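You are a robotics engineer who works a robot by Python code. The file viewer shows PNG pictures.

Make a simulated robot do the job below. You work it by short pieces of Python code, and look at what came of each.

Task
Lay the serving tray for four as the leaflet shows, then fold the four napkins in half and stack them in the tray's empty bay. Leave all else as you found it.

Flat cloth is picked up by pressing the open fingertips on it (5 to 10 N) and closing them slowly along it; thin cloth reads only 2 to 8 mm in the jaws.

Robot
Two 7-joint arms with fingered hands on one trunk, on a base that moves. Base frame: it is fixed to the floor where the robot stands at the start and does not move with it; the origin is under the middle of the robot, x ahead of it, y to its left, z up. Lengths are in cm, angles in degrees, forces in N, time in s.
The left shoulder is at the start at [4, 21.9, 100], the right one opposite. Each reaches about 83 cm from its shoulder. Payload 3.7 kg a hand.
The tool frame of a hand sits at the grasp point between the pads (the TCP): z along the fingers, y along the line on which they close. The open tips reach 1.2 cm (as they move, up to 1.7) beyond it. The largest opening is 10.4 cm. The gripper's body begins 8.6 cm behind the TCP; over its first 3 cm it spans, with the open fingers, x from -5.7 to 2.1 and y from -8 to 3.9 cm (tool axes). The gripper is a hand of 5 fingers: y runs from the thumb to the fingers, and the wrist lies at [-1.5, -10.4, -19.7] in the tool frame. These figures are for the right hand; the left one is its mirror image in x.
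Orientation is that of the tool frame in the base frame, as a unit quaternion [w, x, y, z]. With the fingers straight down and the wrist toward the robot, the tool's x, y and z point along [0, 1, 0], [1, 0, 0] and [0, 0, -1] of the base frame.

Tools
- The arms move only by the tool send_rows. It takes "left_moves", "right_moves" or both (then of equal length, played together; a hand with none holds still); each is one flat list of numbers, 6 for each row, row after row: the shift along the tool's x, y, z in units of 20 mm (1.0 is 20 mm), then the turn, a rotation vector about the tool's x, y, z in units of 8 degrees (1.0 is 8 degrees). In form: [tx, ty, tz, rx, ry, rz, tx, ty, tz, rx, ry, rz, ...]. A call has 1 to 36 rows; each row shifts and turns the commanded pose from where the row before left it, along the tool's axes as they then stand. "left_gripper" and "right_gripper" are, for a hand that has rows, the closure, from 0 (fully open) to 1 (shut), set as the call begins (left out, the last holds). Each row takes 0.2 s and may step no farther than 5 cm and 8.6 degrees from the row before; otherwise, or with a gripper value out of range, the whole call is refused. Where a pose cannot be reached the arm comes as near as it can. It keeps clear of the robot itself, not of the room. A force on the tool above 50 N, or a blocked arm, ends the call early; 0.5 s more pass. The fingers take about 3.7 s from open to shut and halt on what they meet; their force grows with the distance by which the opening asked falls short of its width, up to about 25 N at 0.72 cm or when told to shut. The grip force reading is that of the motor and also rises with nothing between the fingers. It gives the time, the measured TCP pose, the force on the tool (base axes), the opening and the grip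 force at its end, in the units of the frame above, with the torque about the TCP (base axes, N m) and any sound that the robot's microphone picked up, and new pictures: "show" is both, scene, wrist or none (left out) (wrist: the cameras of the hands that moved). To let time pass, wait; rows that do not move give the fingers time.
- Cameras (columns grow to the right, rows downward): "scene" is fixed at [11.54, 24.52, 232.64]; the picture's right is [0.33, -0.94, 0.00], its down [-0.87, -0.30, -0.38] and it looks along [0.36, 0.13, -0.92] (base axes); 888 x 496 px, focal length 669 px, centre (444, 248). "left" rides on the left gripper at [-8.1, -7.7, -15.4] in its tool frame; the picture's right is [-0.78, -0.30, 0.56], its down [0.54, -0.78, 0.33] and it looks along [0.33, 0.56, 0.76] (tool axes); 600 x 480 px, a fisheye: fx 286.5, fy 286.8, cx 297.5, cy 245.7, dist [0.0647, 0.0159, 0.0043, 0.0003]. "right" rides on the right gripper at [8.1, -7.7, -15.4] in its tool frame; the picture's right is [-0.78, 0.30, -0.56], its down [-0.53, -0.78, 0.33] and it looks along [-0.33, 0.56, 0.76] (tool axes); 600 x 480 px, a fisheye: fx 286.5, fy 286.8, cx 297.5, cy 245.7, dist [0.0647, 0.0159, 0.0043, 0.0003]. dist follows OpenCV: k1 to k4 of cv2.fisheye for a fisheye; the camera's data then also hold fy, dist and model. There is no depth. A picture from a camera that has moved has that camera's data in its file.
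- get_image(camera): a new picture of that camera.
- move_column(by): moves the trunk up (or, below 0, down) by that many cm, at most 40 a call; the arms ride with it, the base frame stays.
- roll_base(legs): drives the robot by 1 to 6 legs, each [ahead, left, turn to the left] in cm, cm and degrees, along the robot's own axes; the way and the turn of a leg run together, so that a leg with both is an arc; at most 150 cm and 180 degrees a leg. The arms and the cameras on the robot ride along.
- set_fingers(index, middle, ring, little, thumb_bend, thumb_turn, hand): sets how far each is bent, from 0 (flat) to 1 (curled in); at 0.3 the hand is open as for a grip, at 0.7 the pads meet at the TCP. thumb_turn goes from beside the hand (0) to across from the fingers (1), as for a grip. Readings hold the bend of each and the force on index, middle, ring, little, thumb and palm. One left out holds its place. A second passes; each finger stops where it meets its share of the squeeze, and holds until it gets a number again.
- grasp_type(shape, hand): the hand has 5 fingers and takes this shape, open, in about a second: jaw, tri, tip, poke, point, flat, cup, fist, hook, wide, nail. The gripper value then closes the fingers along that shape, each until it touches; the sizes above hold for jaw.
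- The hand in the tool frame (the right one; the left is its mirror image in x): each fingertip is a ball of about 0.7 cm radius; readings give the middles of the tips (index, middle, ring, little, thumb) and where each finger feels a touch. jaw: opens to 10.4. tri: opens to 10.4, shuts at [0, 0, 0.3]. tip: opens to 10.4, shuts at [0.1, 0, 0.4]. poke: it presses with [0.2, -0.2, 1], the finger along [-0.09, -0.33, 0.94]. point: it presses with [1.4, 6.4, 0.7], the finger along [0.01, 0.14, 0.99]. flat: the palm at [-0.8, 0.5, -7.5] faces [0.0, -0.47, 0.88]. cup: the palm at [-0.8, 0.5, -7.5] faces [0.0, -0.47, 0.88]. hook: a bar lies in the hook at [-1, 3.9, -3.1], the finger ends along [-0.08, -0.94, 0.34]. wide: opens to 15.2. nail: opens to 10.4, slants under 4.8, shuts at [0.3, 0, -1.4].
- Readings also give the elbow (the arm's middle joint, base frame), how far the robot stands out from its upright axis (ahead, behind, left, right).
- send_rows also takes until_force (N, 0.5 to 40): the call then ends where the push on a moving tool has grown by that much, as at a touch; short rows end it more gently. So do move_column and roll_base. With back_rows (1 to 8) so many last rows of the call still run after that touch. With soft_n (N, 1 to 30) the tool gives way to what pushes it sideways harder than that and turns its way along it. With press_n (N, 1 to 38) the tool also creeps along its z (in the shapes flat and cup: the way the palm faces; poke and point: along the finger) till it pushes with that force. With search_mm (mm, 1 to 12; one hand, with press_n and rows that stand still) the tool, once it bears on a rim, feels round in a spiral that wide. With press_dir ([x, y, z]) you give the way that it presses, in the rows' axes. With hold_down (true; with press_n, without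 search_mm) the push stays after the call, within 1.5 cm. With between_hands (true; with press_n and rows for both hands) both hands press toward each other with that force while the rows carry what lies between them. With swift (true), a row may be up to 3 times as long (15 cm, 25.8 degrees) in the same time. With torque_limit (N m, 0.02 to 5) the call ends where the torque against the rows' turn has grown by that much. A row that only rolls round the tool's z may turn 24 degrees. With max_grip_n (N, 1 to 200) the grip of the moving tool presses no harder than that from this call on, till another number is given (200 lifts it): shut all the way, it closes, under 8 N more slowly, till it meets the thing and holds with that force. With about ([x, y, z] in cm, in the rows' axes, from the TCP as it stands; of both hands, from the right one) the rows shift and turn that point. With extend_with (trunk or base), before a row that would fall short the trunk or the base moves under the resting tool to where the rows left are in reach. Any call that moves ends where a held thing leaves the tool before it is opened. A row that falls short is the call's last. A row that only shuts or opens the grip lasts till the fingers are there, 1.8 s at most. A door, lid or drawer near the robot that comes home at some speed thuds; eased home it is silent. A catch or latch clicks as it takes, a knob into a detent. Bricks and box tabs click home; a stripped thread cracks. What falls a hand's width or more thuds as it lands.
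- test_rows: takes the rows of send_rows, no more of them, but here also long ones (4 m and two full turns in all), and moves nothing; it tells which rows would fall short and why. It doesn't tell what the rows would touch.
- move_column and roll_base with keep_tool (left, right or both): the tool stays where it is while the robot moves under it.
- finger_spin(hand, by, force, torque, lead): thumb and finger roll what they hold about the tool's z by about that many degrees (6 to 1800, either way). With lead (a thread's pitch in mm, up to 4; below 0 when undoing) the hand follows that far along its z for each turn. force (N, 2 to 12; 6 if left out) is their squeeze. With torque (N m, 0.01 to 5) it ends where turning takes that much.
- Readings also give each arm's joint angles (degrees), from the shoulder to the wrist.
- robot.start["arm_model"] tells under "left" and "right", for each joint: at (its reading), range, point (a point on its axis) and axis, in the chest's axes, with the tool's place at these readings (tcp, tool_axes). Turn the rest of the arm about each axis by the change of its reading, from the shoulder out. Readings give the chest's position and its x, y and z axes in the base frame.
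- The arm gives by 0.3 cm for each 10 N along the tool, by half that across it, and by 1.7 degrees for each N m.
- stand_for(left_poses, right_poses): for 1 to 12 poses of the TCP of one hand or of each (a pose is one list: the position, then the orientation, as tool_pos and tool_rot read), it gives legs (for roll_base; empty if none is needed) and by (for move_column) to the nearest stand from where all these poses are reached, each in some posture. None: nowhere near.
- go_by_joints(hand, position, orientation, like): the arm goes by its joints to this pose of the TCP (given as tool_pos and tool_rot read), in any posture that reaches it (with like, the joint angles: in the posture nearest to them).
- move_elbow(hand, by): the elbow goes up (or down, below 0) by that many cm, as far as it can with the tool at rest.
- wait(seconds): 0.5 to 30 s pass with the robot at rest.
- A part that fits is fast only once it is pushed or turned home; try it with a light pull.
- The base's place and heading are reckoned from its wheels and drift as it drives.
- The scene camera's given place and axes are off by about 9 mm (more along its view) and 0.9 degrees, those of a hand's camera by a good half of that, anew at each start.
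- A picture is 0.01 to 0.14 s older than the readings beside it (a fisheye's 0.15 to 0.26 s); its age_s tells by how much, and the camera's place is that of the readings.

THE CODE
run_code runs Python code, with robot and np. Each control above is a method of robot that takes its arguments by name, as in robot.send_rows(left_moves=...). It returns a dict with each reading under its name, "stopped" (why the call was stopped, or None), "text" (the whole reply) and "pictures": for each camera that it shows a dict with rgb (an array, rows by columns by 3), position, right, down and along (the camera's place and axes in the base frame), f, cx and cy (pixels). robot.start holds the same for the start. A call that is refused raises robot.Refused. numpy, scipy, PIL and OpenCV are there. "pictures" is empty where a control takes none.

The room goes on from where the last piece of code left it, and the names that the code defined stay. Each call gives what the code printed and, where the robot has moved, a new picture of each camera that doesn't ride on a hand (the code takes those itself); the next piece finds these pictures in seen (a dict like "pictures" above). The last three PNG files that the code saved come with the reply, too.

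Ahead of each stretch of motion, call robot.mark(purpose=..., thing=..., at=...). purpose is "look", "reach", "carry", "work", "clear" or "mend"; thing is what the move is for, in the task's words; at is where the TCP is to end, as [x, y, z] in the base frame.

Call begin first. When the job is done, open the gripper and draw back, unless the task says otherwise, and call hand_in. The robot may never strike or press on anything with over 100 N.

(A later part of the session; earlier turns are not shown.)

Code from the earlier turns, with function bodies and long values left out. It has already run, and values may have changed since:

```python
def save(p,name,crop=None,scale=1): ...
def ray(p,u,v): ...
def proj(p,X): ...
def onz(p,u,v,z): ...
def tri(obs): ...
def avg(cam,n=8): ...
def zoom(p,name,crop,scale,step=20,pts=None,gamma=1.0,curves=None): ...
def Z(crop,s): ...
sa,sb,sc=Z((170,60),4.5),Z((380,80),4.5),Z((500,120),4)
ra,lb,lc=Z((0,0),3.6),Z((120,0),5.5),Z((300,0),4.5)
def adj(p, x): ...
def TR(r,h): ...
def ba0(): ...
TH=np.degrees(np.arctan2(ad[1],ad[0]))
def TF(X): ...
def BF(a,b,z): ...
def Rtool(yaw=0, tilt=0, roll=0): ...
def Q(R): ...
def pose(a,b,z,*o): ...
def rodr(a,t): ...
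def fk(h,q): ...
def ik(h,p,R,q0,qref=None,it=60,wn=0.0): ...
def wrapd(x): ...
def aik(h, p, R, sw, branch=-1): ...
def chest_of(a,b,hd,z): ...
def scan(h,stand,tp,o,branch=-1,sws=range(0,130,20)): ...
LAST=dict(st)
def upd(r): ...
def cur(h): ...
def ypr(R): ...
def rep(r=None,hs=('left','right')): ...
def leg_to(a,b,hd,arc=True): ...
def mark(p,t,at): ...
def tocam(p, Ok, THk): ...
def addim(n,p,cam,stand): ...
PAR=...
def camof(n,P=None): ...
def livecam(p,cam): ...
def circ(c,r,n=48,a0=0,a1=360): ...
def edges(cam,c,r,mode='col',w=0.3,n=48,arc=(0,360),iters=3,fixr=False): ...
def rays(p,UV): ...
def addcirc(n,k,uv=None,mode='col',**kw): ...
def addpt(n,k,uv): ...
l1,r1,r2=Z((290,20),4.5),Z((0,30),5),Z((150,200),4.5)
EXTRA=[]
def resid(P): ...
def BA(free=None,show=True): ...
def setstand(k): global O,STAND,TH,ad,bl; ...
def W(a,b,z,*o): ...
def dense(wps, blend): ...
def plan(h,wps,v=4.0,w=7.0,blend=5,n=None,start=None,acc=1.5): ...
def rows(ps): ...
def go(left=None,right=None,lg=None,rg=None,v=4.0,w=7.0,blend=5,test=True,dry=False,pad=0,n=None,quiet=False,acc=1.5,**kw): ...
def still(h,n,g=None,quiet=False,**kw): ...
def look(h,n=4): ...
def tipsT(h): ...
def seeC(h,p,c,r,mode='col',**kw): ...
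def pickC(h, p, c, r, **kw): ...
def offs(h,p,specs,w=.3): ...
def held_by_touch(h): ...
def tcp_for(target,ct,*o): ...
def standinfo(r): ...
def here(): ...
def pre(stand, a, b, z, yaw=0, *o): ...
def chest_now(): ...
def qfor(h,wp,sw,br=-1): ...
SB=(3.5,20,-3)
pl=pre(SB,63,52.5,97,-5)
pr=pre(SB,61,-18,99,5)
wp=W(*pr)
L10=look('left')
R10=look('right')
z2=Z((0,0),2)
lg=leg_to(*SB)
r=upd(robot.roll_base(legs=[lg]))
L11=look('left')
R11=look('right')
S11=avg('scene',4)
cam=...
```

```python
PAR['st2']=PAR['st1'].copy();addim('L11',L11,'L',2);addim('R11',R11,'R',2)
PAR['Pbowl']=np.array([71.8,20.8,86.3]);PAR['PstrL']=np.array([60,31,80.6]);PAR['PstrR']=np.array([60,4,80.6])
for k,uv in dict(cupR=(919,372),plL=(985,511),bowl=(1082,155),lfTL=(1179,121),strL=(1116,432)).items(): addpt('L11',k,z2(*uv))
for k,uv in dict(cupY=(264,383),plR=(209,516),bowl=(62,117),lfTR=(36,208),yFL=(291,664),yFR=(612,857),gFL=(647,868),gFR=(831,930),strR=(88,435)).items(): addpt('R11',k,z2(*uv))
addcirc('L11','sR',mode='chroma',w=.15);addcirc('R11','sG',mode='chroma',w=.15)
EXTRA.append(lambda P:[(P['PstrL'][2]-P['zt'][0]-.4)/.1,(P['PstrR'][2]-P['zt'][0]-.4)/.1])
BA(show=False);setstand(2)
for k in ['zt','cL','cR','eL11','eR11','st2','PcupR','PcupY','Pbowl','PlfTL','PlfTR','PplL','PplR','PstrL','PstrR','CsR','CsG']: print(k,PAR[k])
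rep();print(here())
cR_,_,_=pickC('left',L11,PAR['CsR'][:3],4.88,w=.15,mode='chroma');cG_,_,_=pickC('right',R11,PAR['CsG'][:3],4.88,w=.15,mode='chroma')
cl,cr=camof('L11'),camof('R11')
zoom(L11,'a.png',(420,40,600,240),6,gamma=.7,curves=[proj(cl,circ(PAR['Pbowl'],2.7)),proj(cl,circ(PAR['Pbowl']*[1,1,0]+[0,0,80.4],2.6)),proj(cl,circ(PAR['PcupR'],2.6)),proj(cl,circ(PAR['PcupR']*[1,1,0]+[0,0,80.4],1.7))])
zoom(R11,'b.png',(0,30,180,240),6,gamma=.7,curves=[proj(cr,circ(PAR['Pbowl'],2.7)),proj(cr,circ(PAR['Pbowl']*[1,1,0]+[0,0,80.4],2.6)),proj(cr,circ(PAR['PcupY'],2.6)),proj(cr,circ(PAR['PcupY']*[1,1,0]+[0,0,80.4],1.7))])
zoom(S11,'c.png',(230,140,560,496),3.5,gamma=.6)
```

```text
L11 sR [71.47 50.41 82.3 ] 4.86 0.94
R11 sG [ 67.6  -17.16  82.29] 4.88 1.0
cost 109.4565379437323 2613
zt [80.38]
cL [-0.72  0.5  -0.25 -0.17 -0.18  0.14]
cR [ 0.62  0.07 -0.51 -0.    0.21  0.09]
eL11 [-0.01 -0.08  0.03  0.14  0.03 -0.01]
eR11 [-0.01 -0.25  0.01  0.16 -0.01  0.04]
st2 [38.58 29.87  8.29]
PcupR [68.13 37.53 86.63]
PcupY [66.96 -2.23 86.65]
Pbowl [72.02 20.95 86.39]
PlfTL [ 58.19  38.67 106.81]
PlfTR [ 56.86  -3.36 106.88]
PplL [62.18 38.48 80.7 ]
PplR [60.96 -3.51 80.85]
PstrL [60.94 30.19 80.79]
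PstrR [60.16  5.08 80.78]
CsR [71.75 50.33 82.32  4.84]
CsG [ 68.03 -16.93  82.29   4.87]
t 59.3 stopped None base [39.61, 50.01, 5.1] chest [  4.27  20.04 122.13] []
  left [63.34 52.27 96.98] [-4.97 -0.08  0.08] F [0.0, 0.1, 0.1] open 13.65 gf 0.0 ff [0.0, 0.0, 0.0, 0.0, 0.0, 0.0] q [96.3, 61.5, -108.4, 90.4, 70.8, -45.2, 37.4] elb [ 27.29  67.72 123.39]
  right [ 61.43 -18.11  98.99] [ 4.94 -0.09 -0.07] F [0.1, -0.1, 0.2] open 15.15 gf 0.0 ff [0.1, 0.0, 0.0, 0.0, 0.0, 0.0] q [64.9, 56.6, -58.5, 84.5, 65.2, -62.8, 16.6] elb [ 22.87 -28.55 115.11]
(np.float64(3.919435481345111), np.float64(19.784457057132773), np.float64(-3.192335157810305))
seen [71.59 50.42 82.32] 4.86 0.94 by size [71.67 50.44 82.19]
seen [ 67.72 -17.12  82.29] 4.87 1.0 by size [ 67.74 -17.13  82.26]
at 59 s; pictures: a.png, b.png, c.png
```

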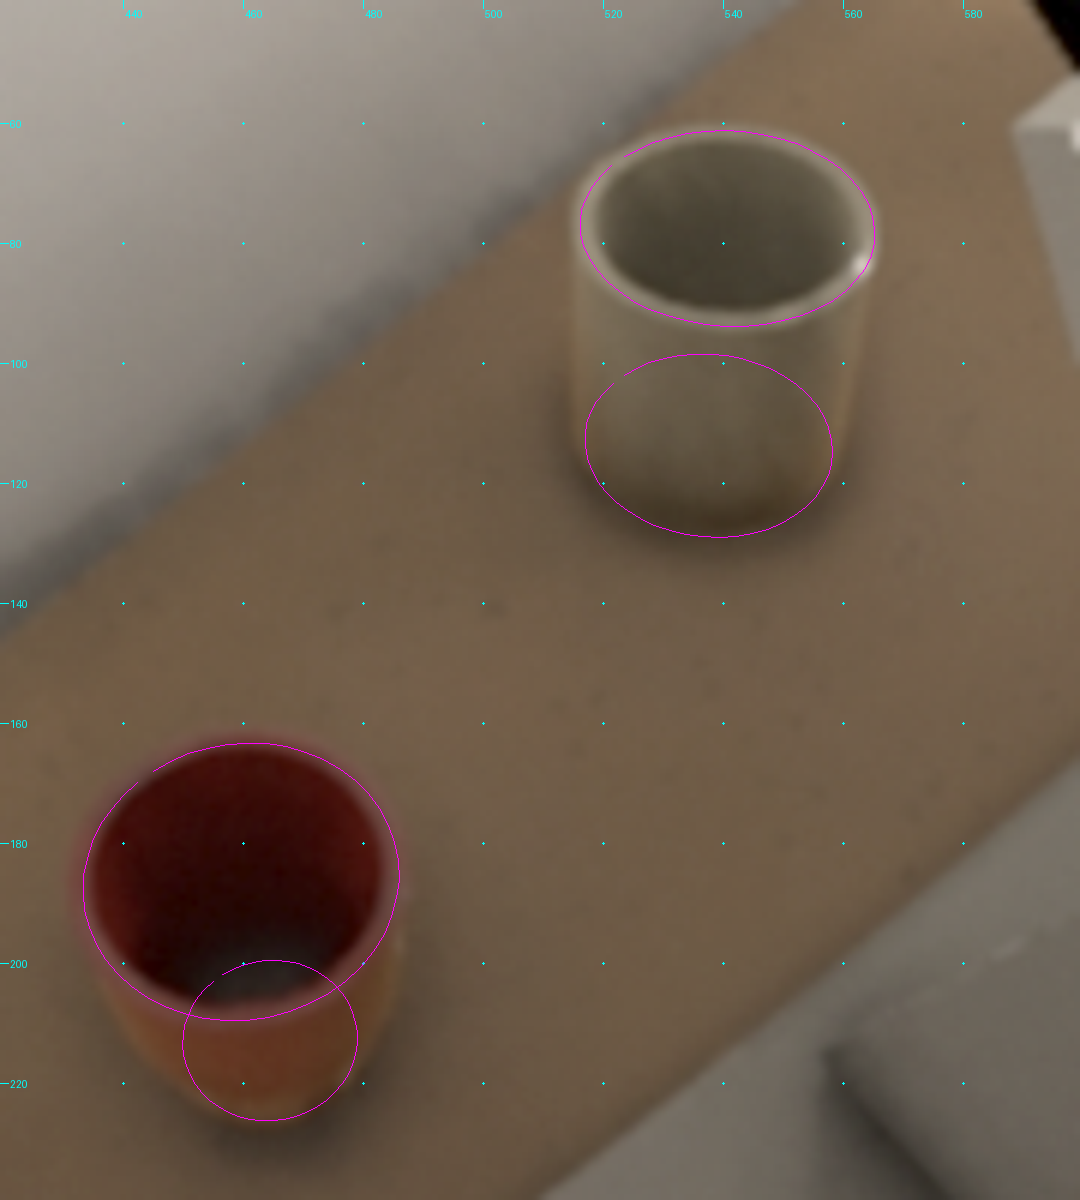

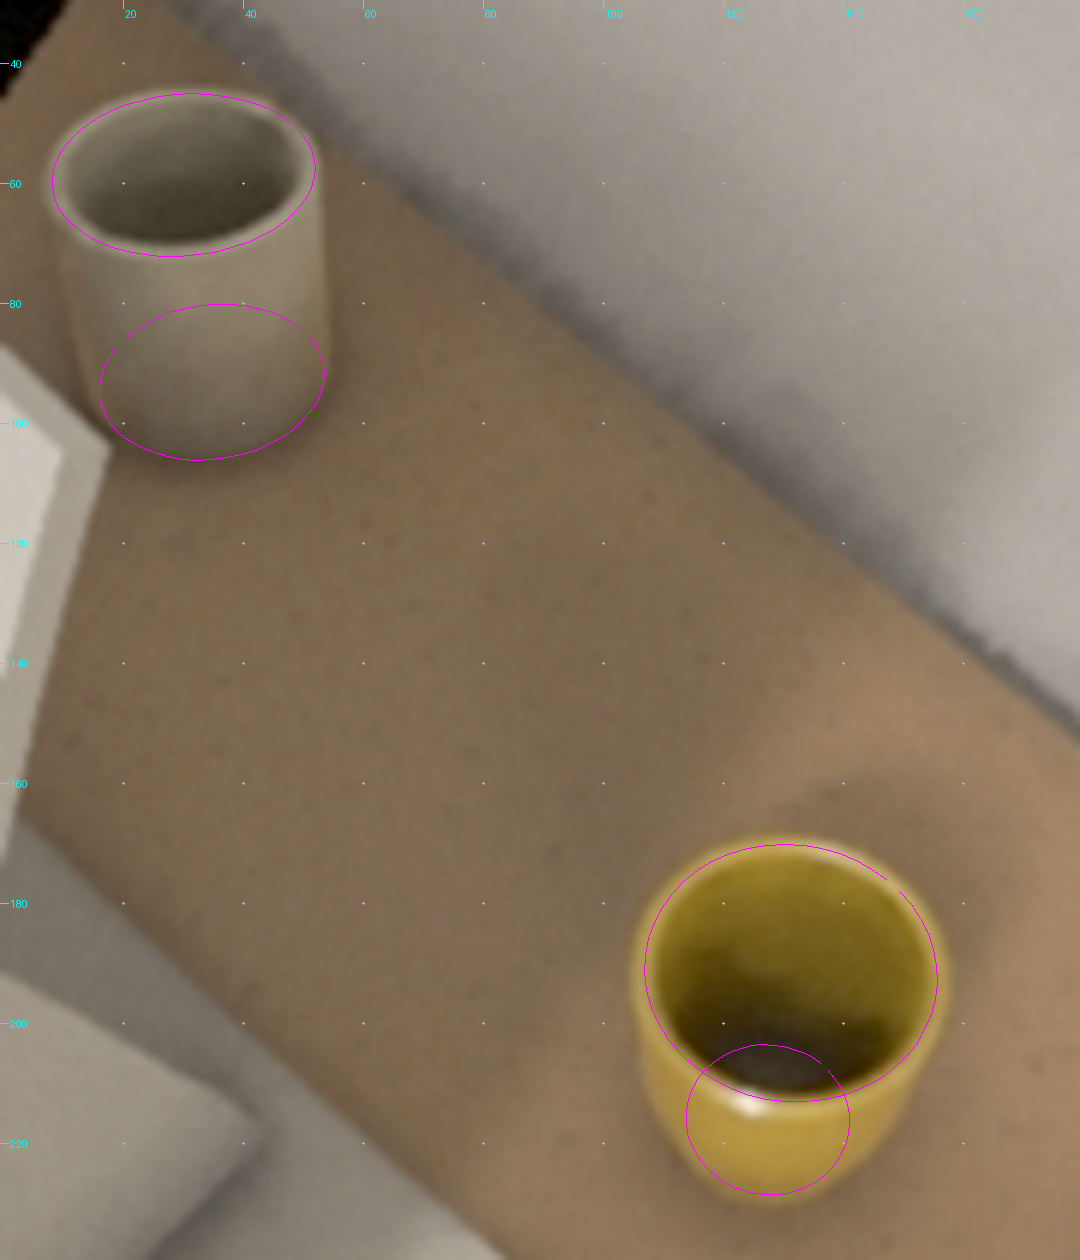

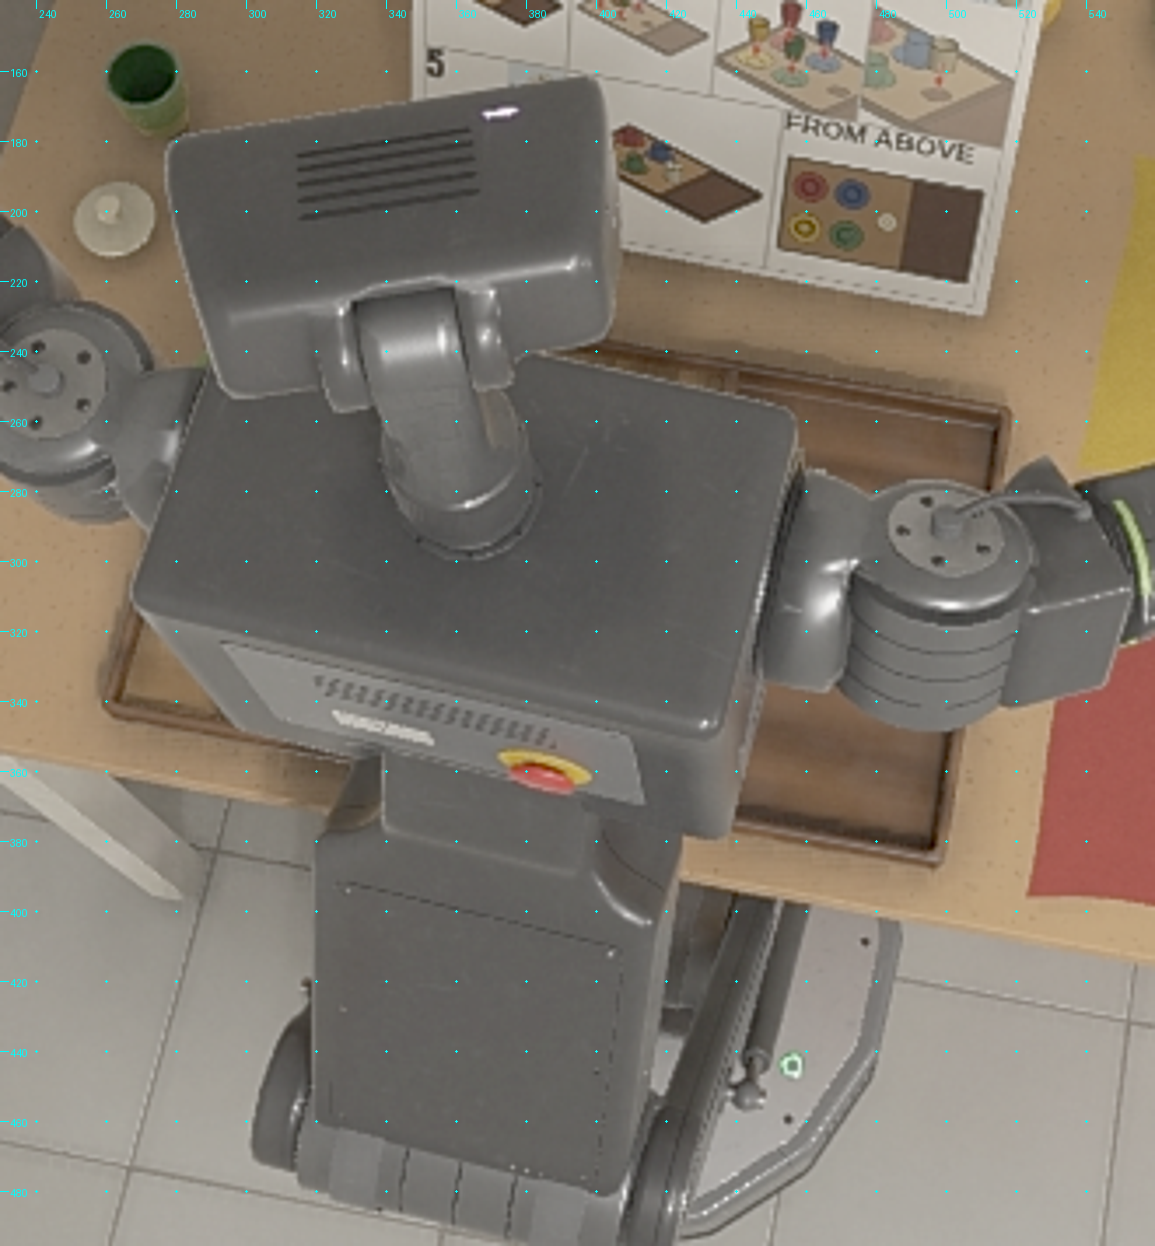

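```python
oL=(-10,-1.5,0);oR=(5,-1.5,0)
PL=tcp_for([71.6,50.42,82.3],np.array([0.05,1.0,-0.3]),*oL);PR=tcp_for([67.72,-17.12,82.3],np.array([-0.05,1.0,-0.3]),*oR);print(PL,PR)
mark('reach','red and green saucers',PL)
r=go(left=[W(PL[0],PL[1]+.5,94,*oL),W(PL[0],PL[1],85.5,*oL)],right=[W(PR[0],PR[1],95,*oR),W(PR[0],PR[1],85.5,*oR)],lg=0.08,rg=0.08,blend=4,v=3)
print(r['left_fingertips'],r['right_fingertips'])
L12=look('left');R12=look('right')
cR_,_,cl=pickC('left',L12,cR_,4.87,w=.15,mode='chroma',arc=(-190,20));cG_,_,cr=pickC('right',R12,cG_,4.87,w=.15,mode='chroma',arc=(-20,190))
zoom(L12,'a.png',(200,140,480,440),3,step=0,pts=proj(cl,tipsT('left')),gamma=.7,curves=[proj(cl,circ(cR_,4.87))])
zoom(R12,'b.png',(120,140,400,460),3,step=0,pts=proj(cr,tipsT('right')),gamma=.7,curves=[proj(cr,circ(cG_,4.87))])
```

```text
[70.6  50.55 82.03] [ 66.71 -17.16  82.03]
t 61.2 stopped None base [39.6, 50.01, 5.1] chest [  4.29  20.02 122.12] []
  left [70.55 50.58 85.5 ] [-10.24  -1.7    0.05] F [-0.1, 0.3, 0.4] open 13.89 gf 0.0 ff [0.1, 0.0, 0.0, 0.0, 0.1, 0.0] q [79.5, 42.0, -105.5, 56.9, 87.3, -31.9, 13.5] elb [ 34.45  60.17 117.09]
  right [ 66.68 -17.18  85.53] [ 5.03 -1.47  0.01] F [0.2, -0.1, 0.2] open 13.96 gf 0.1 ff [0.0, 0.0, 0.0, 0.0, 0.0, 0.0] q [58.2, 40.5, -60.2, 57.9, 62.4, -48.2, 5.8] elb [ 27.55 -22.49 109.7 ]
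[[-0.59, 7.55, -0.88], [1.06, 7.74, -0.76], [2.71, 7.61, -1.1], [4.35, 7.0, -3.02], [0.03, -7.67, -0.89]] [[0.6, 7.72, -0.95], [-1.08, 7.68, -0.82], [-2.76, 7.72, -1.19], [-4.33, 7.12, -3.13], [0.01, -7.76, -0.85]]
seen [71.65 50.42 82.32] 4.85 0.98 by size [71.7  50.45 82.23]
seen [ 67.74 -17.21  82.29] 4.92 1.0 by size [ 67.65 -17.14  82.49]
at 61 s; pictures: scene, a.png, b.png
```

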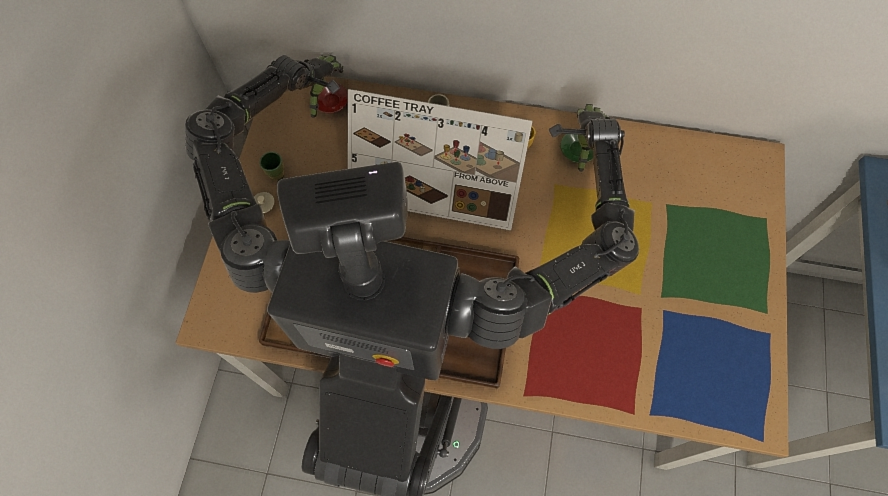

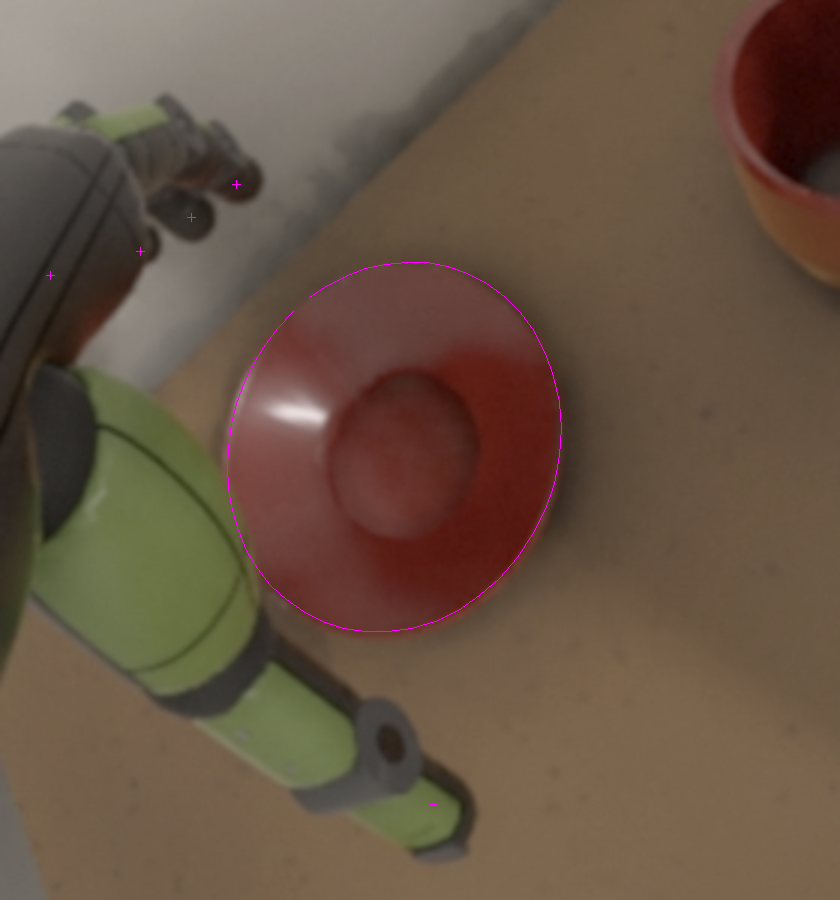

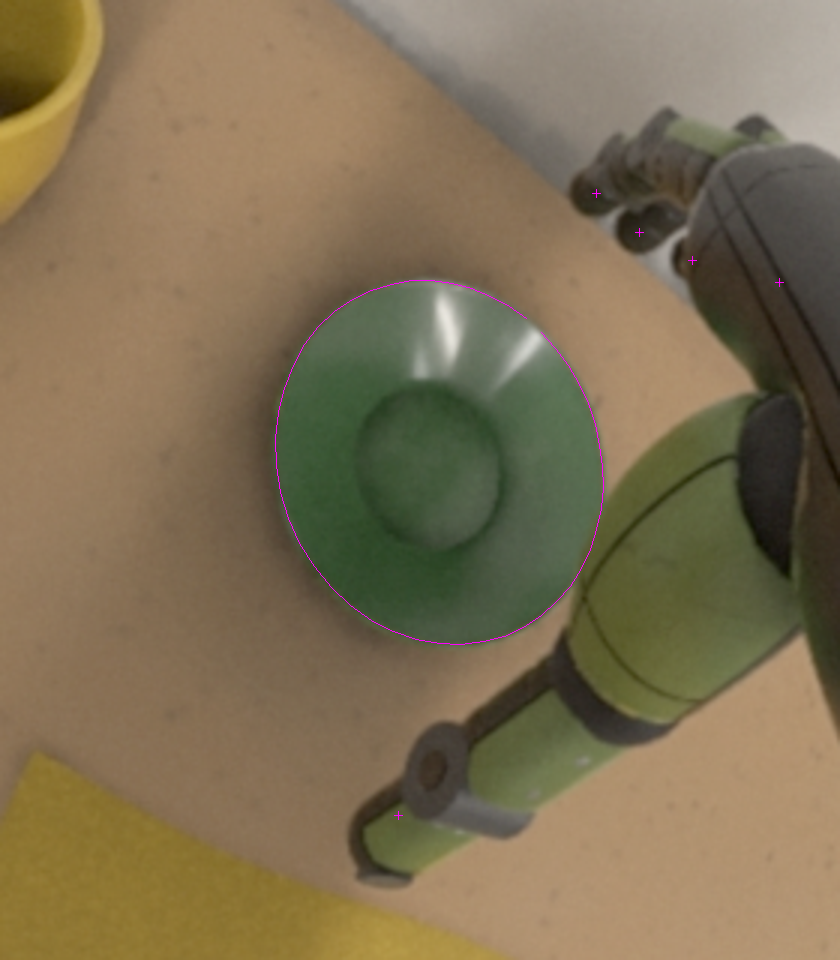

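```python
PL=tcp_for([71.66,50.45,82.3],np.array([-0.05,1.0,-0.3]),*oL);PR=tcp_for([67.72,-17.18,82.33],np.array([0,1.0,-0.3]),*oR)
r=go(left=[W(*PL,*oL)],right=[W(*PR,*oR)],v=2,until_force=4)
a,_,cl=pickC('left',look('left'),cR_,4.87,w=.15,mode='chroma',arc=(-170,10));b,_,cr=pickC('right',look('right'),cG_,4.87,w=.15,mode='chroma',arc=(-10,170))
if np.linalg.norm((a-cR_)[:2])<.6 and np.linalg.norm((b-cG_)[:2])<.6 and max(LAST['left_finger forces']+LAST['right_finger forces'])<.5:
    r=upd(robot.send_rows(left_moves=[0.]*24,right_moves=[0.]*24,left_gripper=.55,right_gripper=.55,max_grip_n=8));rep(r)
    for h in('left','right'): print(r[h+'_fingertips'],r.get(h+'_touch'))
L13=look('left');R13=look('right');cl=livecam(L13,'L');cr=livecam(R13,'R')
zoom(L13,'a.png',(200,140,480,440),3,step=0,pts=proj(cl,tipsT('left')),gamma=.7,curves=[proj(cl,circ(cR_,4.87))])
zoom(R13,'b.png',(120,140,400,460),3,step=0,pts=proj(cr,tipsT('right')),gamma=.7,curves=[proj(cr,circ(cG_,4.87))])
```

```text
t 63.5 stopped None base [39.6, 50.01, 5.1] chest [  4.31  20.02 122.12] []
  left [70.71 50.72 82.02] [-9.75 -1.46  0.14] F [0.0, 0.0, 0.0] open 13.89 gf 0.1 ff [0.0, 0.0, 0.1, 0.1, 0.0, 0.0] q [74.6, 39.2, -103.8, 51.2, 88.6, -28.7, 10.4] elb [ 34.77  58.93 114.8 ]
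  right [ 66.72 -17.3   82.03] [ 5.03 -1.49 -0.15] F [0.0, -0.2, 0.1] open 13.96 gf 0.0 ff [0.0, 0.1, 0.0, 0.0, 0.0, 0.0] q [55.9, 37.6, -59.9, 52.3, 62.9, -44.1, 2.5] elb [ 27.94 -21.22 108.3 ]
seen [71.78 50.41 82.32] 4.82 0.96 by size [71.88 50.47 82.15]
seen [ 67.76 -17.29  82.29] 4.98 1.0 by size [ 67.57 -17.14  82.64]
t 65.7 stopped None base [39.61, 50.01, 5.1] chest [  4.28  20.03 122.12] []
  left [70.66 50.69 82.07] [-9.75 -1.62  0.14] F [0.6, -0.2, 1.7] open 8.64 gf 7.8 ff [4.9, 2.9, 0.4, 0.1, 7.9, 0.0] q [74.6, 39.1, -103.8, 51.1, 88.7, -28.9, 10.3] elb [ 34.76  58.85 114.9 ]
  right [ 66.78 -17.25  82.14] [ 5.03 -1.47  0.01] F [0.6, 0.2, 2.1] open 9.28 gf 8.0 ff [3.2, 3.4, 0.2, 0.0, 5.3, 0.0] q [56.0, 37.6, -59.9, 52.3, 62.9, -44.2, 2.5] elb [ 27.94 -21.22 108.39]
[[-0.59, 5.34, 0.28], [1.09, 4.3, 0.41], [2.73, 4.25, 0.02], [4.34, 4.33, -1.25], [-0.01, -5.33, 0.37]] [[-0.56, 4.9, -0.87], [1.06, 4.71, -0.87], [2.56, 4.03, -0.9], None, [0.02, -4.76, 0.05]]
[[0.63, 5.83, 0.34], [-1.05, 4.39, 0.35], [-2.78, 4.62, 0.0], [-4.28, 4.69, -1.42], [0.06, -5.23, 0.37]] [[0.6, 4.78, -0.87], [-1.0, 4.81, -0.95], None, None, [-0.11, -4.63, 0.37]]
at 66 s; pictures: scene, a.png, b.png
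```

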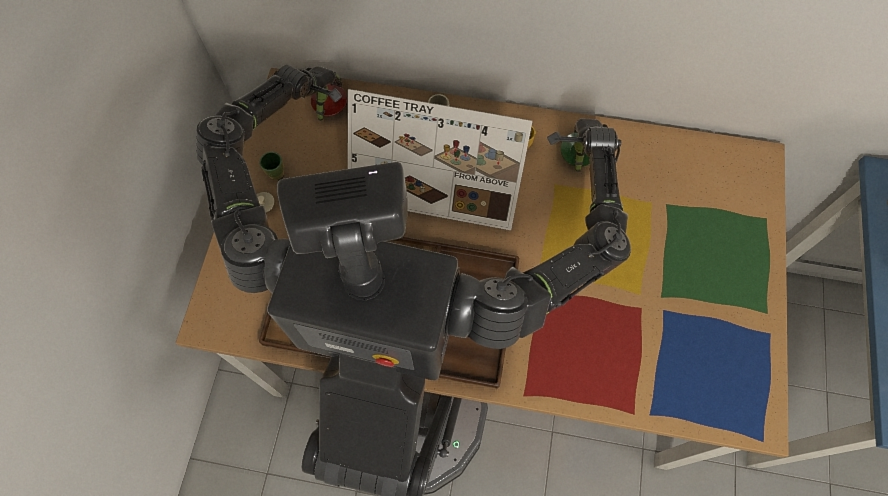

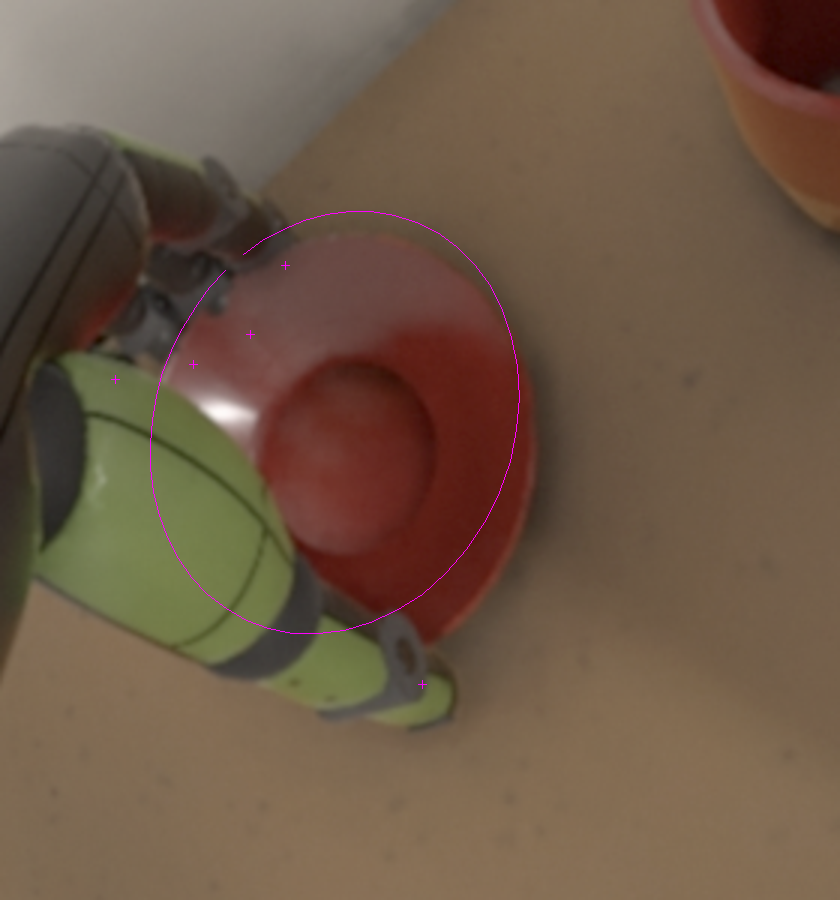

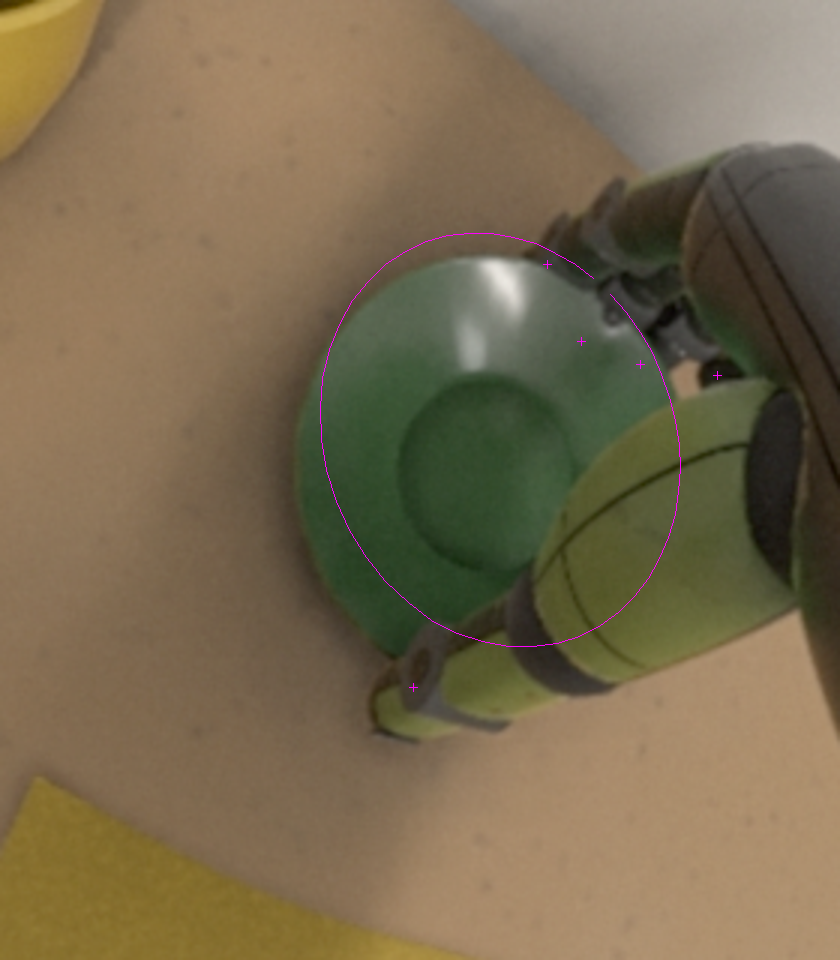

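```python
mark('carry','red and green saucers',(25.8,42.6,82.8))
pl_=TF(cur('left')[0]);pr_=TF(cur('right')[0])
r=go(left=[W(pl_[0],pl_[1],83.6,*oL)],right=[W(pr_[0],pr_[1],83.7,*oR)],v=0.5,acc=0.4,pad=1)
for h in('left','right'): print(r[h+'_fingertips'],r.get(h+'_touch'))
```

```text
t 67.4 stopped stopped in row 6 (right hand): the held thing left the tool; the commanded pose is now the measured one base [39.6, 50.01, 5.1] chest [  4.34  20.04 122.19] []
  left [70.68 50.66 83.52] [-9.92 -1.29 -0.34] F [0.0, 0.1, -0.8] open 8.61 gf 7.5 ff [4.5, 2.5, 0.0, 0.0, 6.9, 0.1] q [76.0, 40.7, -103.4, 53.6, 87.9, -30.0, 11.4] elb [ 34.47  59.57 115.71]
  right [ 66.73 -17.33  83.62] [ 5.03 -1.49 -0.15] F [0.1, -0.1, -0.3] open 8.36 gf 8.2 ff [0.0, 0.2, 0.0, 0.1, 0.1, 0.1] q [57.7, 39.3, -62.0, 54.7, 63.8, -45.2, 4.4] elb [ 27.85 -21.91 109.3 ]
[[-0.65, 5.36, 0.3], [1.09, 4.3, 0.41], [2.6, 4.24, 0.08], [4.34, 4.33, -1.25], [-0.01, -5.33, 0.37]] [[-0.63, 4.83, -0.74], [1.04, 4.65, -0.96], None, None, [0.01, -4.78, 0.05]]
[[0.62, 4.92, 0.45], [-1.1, 3.76, 0.39], [-2.68, 4.09, 0.04], [-4.21, 4.37, -1.27], [0.02, -3.93, 0.49]] None
at 67 s; pictures: scene
```

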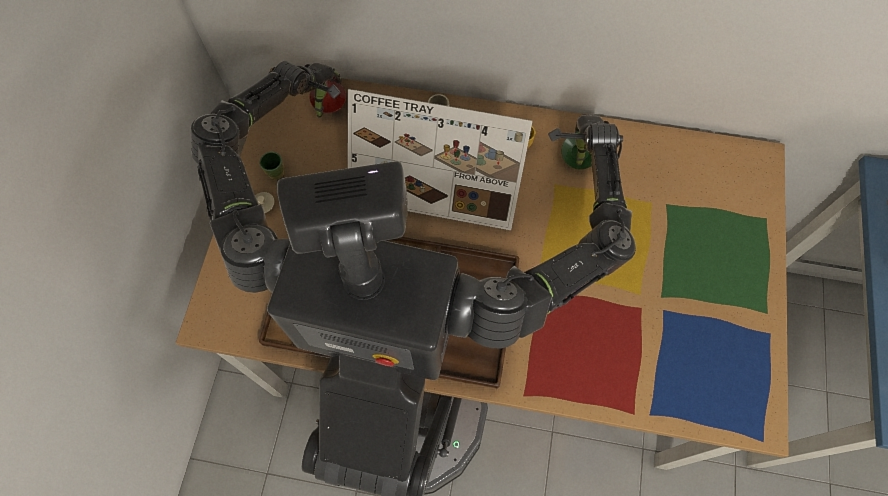

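```python
def camtool(h):
    p=robot.get_image(camera=h)['pictures'][h]; q=adj(p,PAR['c'+h[0].upper()]); t,R=cur(h)
    q['position']=R.T@(q['position']-t)
    for k in('right','down','along'): q[k]=R.T@q[k]
    return q
CT={h:camtool(h) for h in('left','right')}
def onx(cam,u,v,x):
    o,d=ray(cam,u,v); return o+d*(x-o[0])/d[0]
zz=Z((200,140),4);z3=Z((200,140),3)
for nm,uv,tip in(('L10',z2(660,775),(-7.6,-.85)),('L2',z2(675,775),(-6.8,-.32)),('L1',z2(670,725),(-5.89,.23)),('c',zz(541,897),(-5.83,.24)),('L5',zz(541,885),(-5.39,.3)),('L13',z3(403,655),(-5.33,.37)),('L8',z2(660,692),(-4.65,.26)),('L3',zz(520,830),(-3.81,.23)),('L9',zz(518,815),(-3.59,.54))):
    X=onx(CT['left'],*uv,-0.9); d=np.array(tip)-X[1:]; print(nm,tip,X,'len',round(np.hypot(*d),2),'inward slant',round(np.degrees(np.arctan2(d[0],d[1])),1))
rep();print(LAST['right_bend'],LAST['left_bend'])
R14=look('right');cG2,_,cr=pickC('right',R14,(66,-17.2,82.3),4.87,w=.25,mode='chroma',arc=(-10,190))
zoom(R14,'b.png',(120,140,400,460),4,step=0,pts=proj(cr,tipsT('right')),gamma=.7,curves=[proj(cr,circ(cG2,4.87))])
L14=look('left');cl=livecam(L14,'L');zoom(L14,'a.png',(260,290,380,410),9,step=0,pts=proj(cl,tipsT('left')),gamma=.6)
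```

```text
L10 (-7.6, -0.85) [-0.9  -6.64 -3.52] len 2.83 inward slant -19.7
L2 (-6.8, -0.32) [-0.9  -6.7  -2.79] len 2.48 inward slant -2.2
L1 (-5.89, 0.23) [-0.9  -5.4  -2.09] len 2.37 inward slant -11.9
c (-5.83, 0.24) [-0.9  -5.5  -2.13] len 2.39 inward slant -8.0
L5 (-5.39, 0.3) [-0.9  -5.33 -2.01] len 2.31 inward slant -1.4
L13 (-5.33, 0.37) [-0.9  -5.17 -1.99] len 2.36 inward slant -3.9
L8 (-4.65, 0.26) [-0.9  -4.46 -1.96] len 2.23 inward slant -4.9
L3 (-3.81, 0.23) [-0.9  -4.55 -2.02] len 2.37 inward slant 18.2
L9 (-3.59, 0.54) [-0.9  -4.33 -1.92] len 2.57 inward slant 16.7
t 67.4 stopped stopped in row 6 (right hand): the held thing left the tool; the commanded pose is now the measured one base [39.6, 50.01, 5.1] chest [  4.34  20.04 122.19] []
  left [70.68 50.66 83.52] [-9.92 -1.29 -0.34] F [0.0, 0.1, -0.8] open 8.61 gf 7.5 ff [4.5, 2.5, 0.0, 0.0, 6.9, 0.1] q [76.0, 40.7, -103.4, 53.6, 87.9, -30.0, 11.4] elb [ 34.47  59.57 115.71]
  right [ 66.73 -17.33  83.62] [ 5.03 -1.49 -0.15] F [0.1, -0.1, -0.3] open 8.36 gf 8.2 ff [0.0, 0.2, 0.0, 0.1, 0.1, 0.1] q [57.7, 39.3, -62.0, 54.7, 63.8, -45.2, 4.4] elb [ 27.85 -21.91 109.3 ]
[0.36, 0.47, 0.44, 0.43, 0.36, 0.99] [0.35, 0.43, 0.44, 0.45, 0.35, 0.98]
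seen [ 66.37 -19.02  82.3 ] 6.14 0.58 by size [ 64.76 -17.22  85.94]
at 68 s; pictures: b.png, a.png
```

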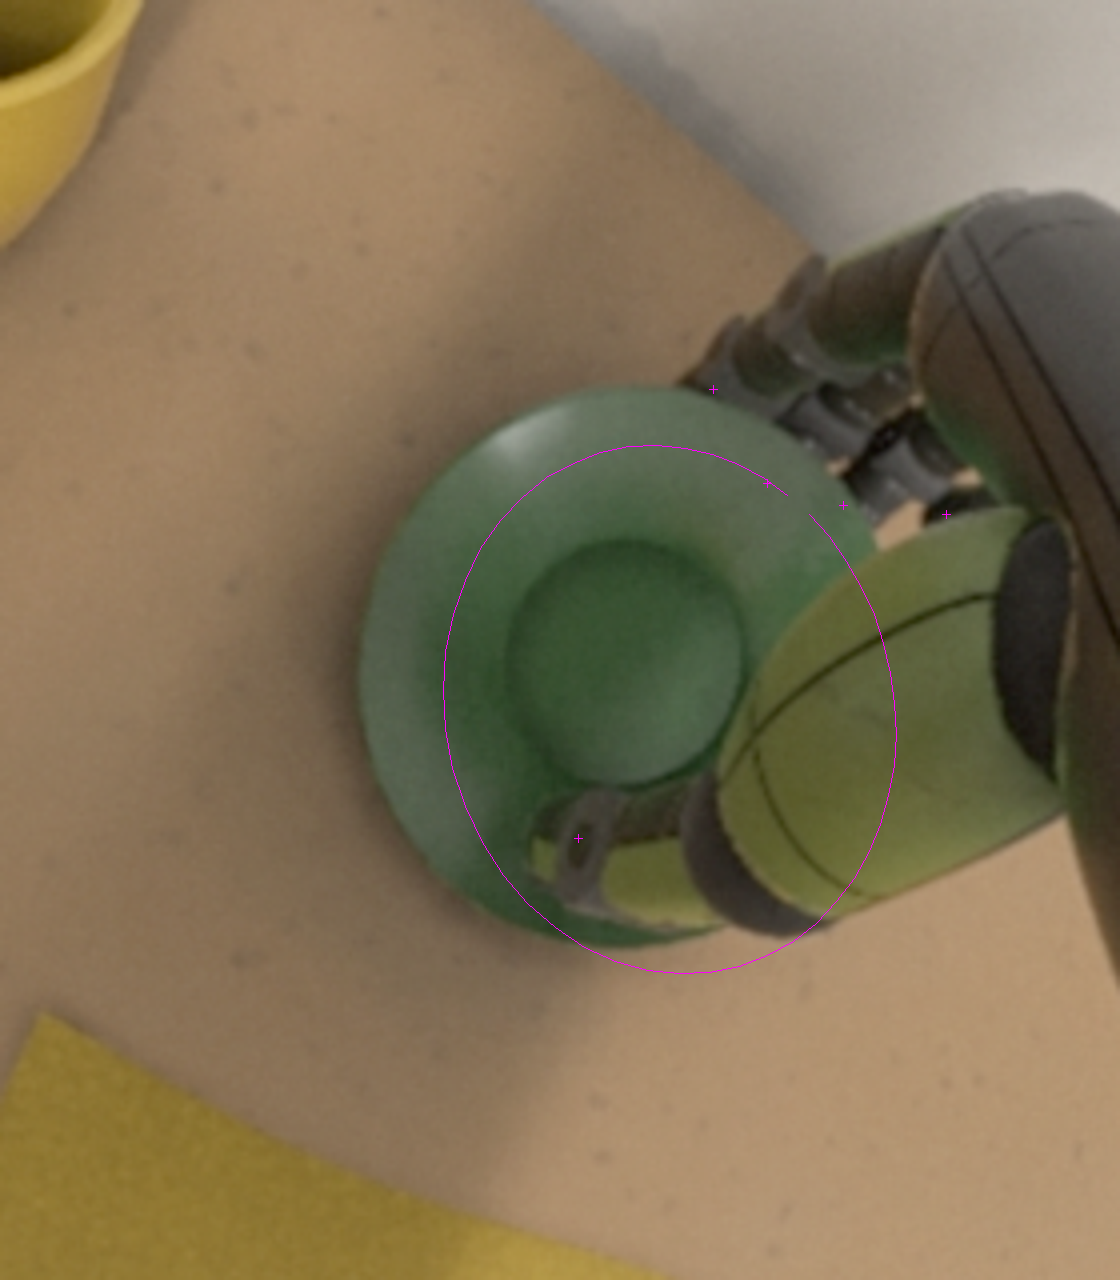

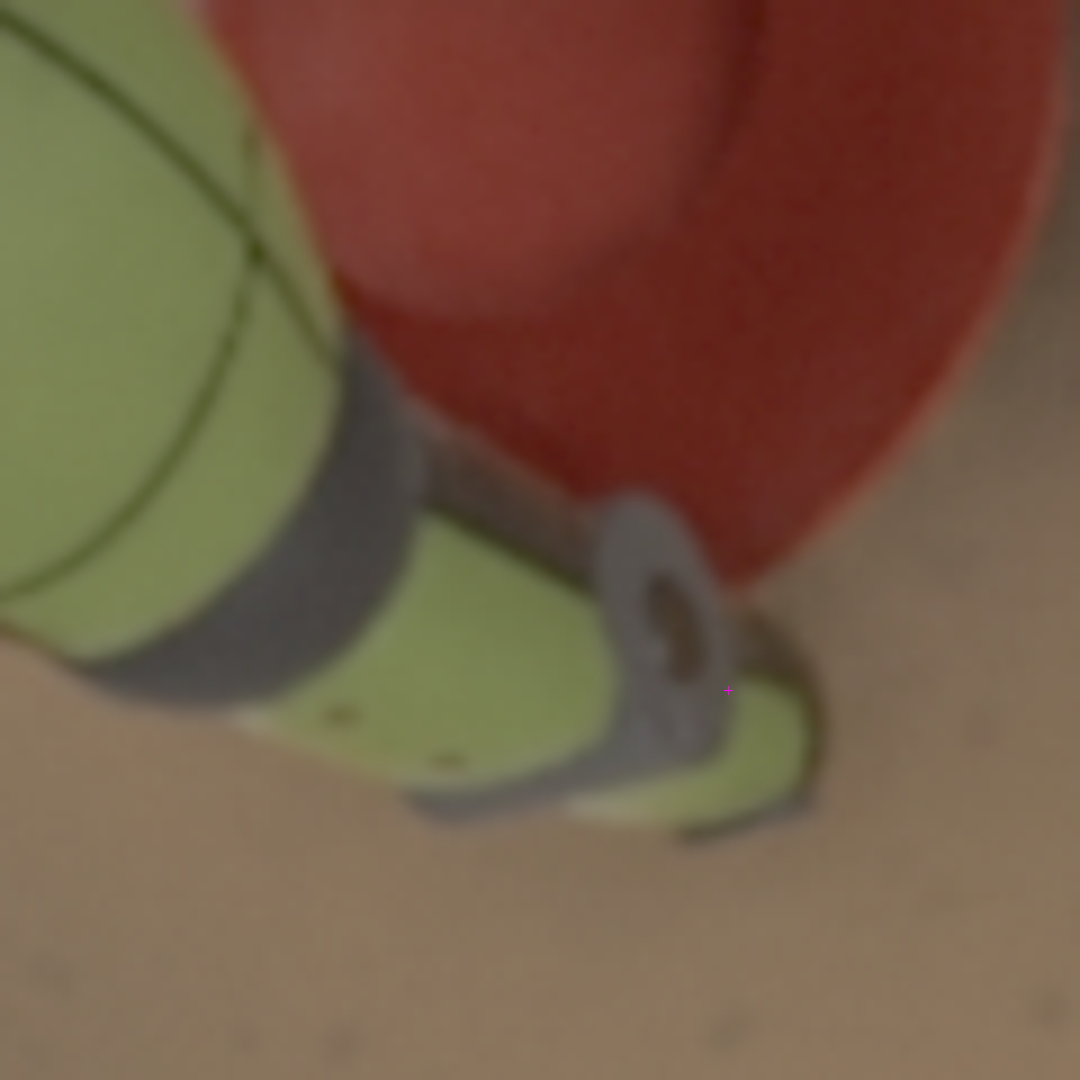

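```python
mark('mend','red and green saucers',(70.7,50.6,82))
p_=TF(cur('right')[0])
r=go(left=[W(70.68,50.66,82.1,*oL)],right=[W(p_[0],p_[1],p_[2],*oR)],rg=0.13,v=0.6,acc=0.5,pad=2)
r=still('left',1,g=0.17)
L15=look('left');R15=look('right')
cR_,_,cl=pickC('left',L15,(70.8,50.5,82.3),4.87,w=.2,mode='chroma',arc=(-170,10));cG_,_,cr=pickC('right',R15,(66.6,-17.2,82.3),4.87,w=.2,mode='chroma',arc=(-10,180))
zoom(L15,'a.png',(200,140,480,440),3,step=0,pts=proj(cl,tipsT('left')),gamma=.7,curves=[proj(cl,circ(cR_,4.87))])
zoom(R15,'b.png',(120,140,400,460),3,step=0,pts=proj(cr,tipsT('right')),gamma=.7,curves=[proj(cr,circ(cG_,4.87))])
for h in('left','right'): print(r[h+'_fingertips'],r[h+'_bend'])
```

```text
t 69.7 stopped None base [39.6, 50.01, 5.1] chest [  4.32  20.04 122.18] []
  left [70.67 50.66 82.13] [-9.91 -1.62  0.14] F [0.6, 0.5, 0.7] open 8.61 gf 8.0 ff [4.7, 2.8, 0.4, 0.0, 6.9, 0.1] q [74.3, 39.2, -102.9, 51.2, 88.2, -29.3, 10.3] elb [ 34.77  58.94 114.8 ]
  right [ 66.73 -17.37  83.61] [ 5.03 -1.47  0.01] F [0.1, -0.1, -0.1] open 13.23 gf 0.1 ff [0.0, 0.0, 0.0, 0.0, 0.1, 0.0] q [57.6, 39.2, -61.9, 54.6, 63.8, -45.2, 4.2] elb [ 27.85 -21.91 109.3 ]
t 71.2 stopped None base [39.6, 50.01, 5.1] chest [  4.31  20.03 122.18] []
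  left [70.65 50.66 82.1 ] [-9.91 -1.62  0.14] F [0.0, 0.1, 0.1] open 12.63 gf 0.1 ff [0.1, 0.1, 0.1, 0.1, 0.1, 0.1] q [74.3, 39.3, -103.0, 51.2, 88.1, -29.2, 10.3] elb [ 34.77  58.94 114.8 ]
seen [70.96 50.7  82.3 ] 4.87 0.98 by size [70.96 50.7  82.29]
seen [ 66.8  -17.69  82.3 ] 4.94 1.0 by size [ 66.68 -17.58  82.56]
[[-0.64, 7.04, -0.37], [1.06, 7.11, -0.31], [2.84, 7.07, -0.57], [4.34, 6.69, -2.57], [-0.01, -7.12, -0.36]] [0.24, 0.24, 0.23, 0.16, 0.0, 1.0]
[[0.56, 7.27, -0.61], [-1.17, 7.32, -0.55], [-2.83, 7.38, -0.89], [-4.32, 6.71, -2.67], [-0.02, -7.33, -0.71]] [0.22, 0.23, 0.2, 0.15, 0.0, 1.0]
at 71 s; pictures: scene, a.png, b.png
```

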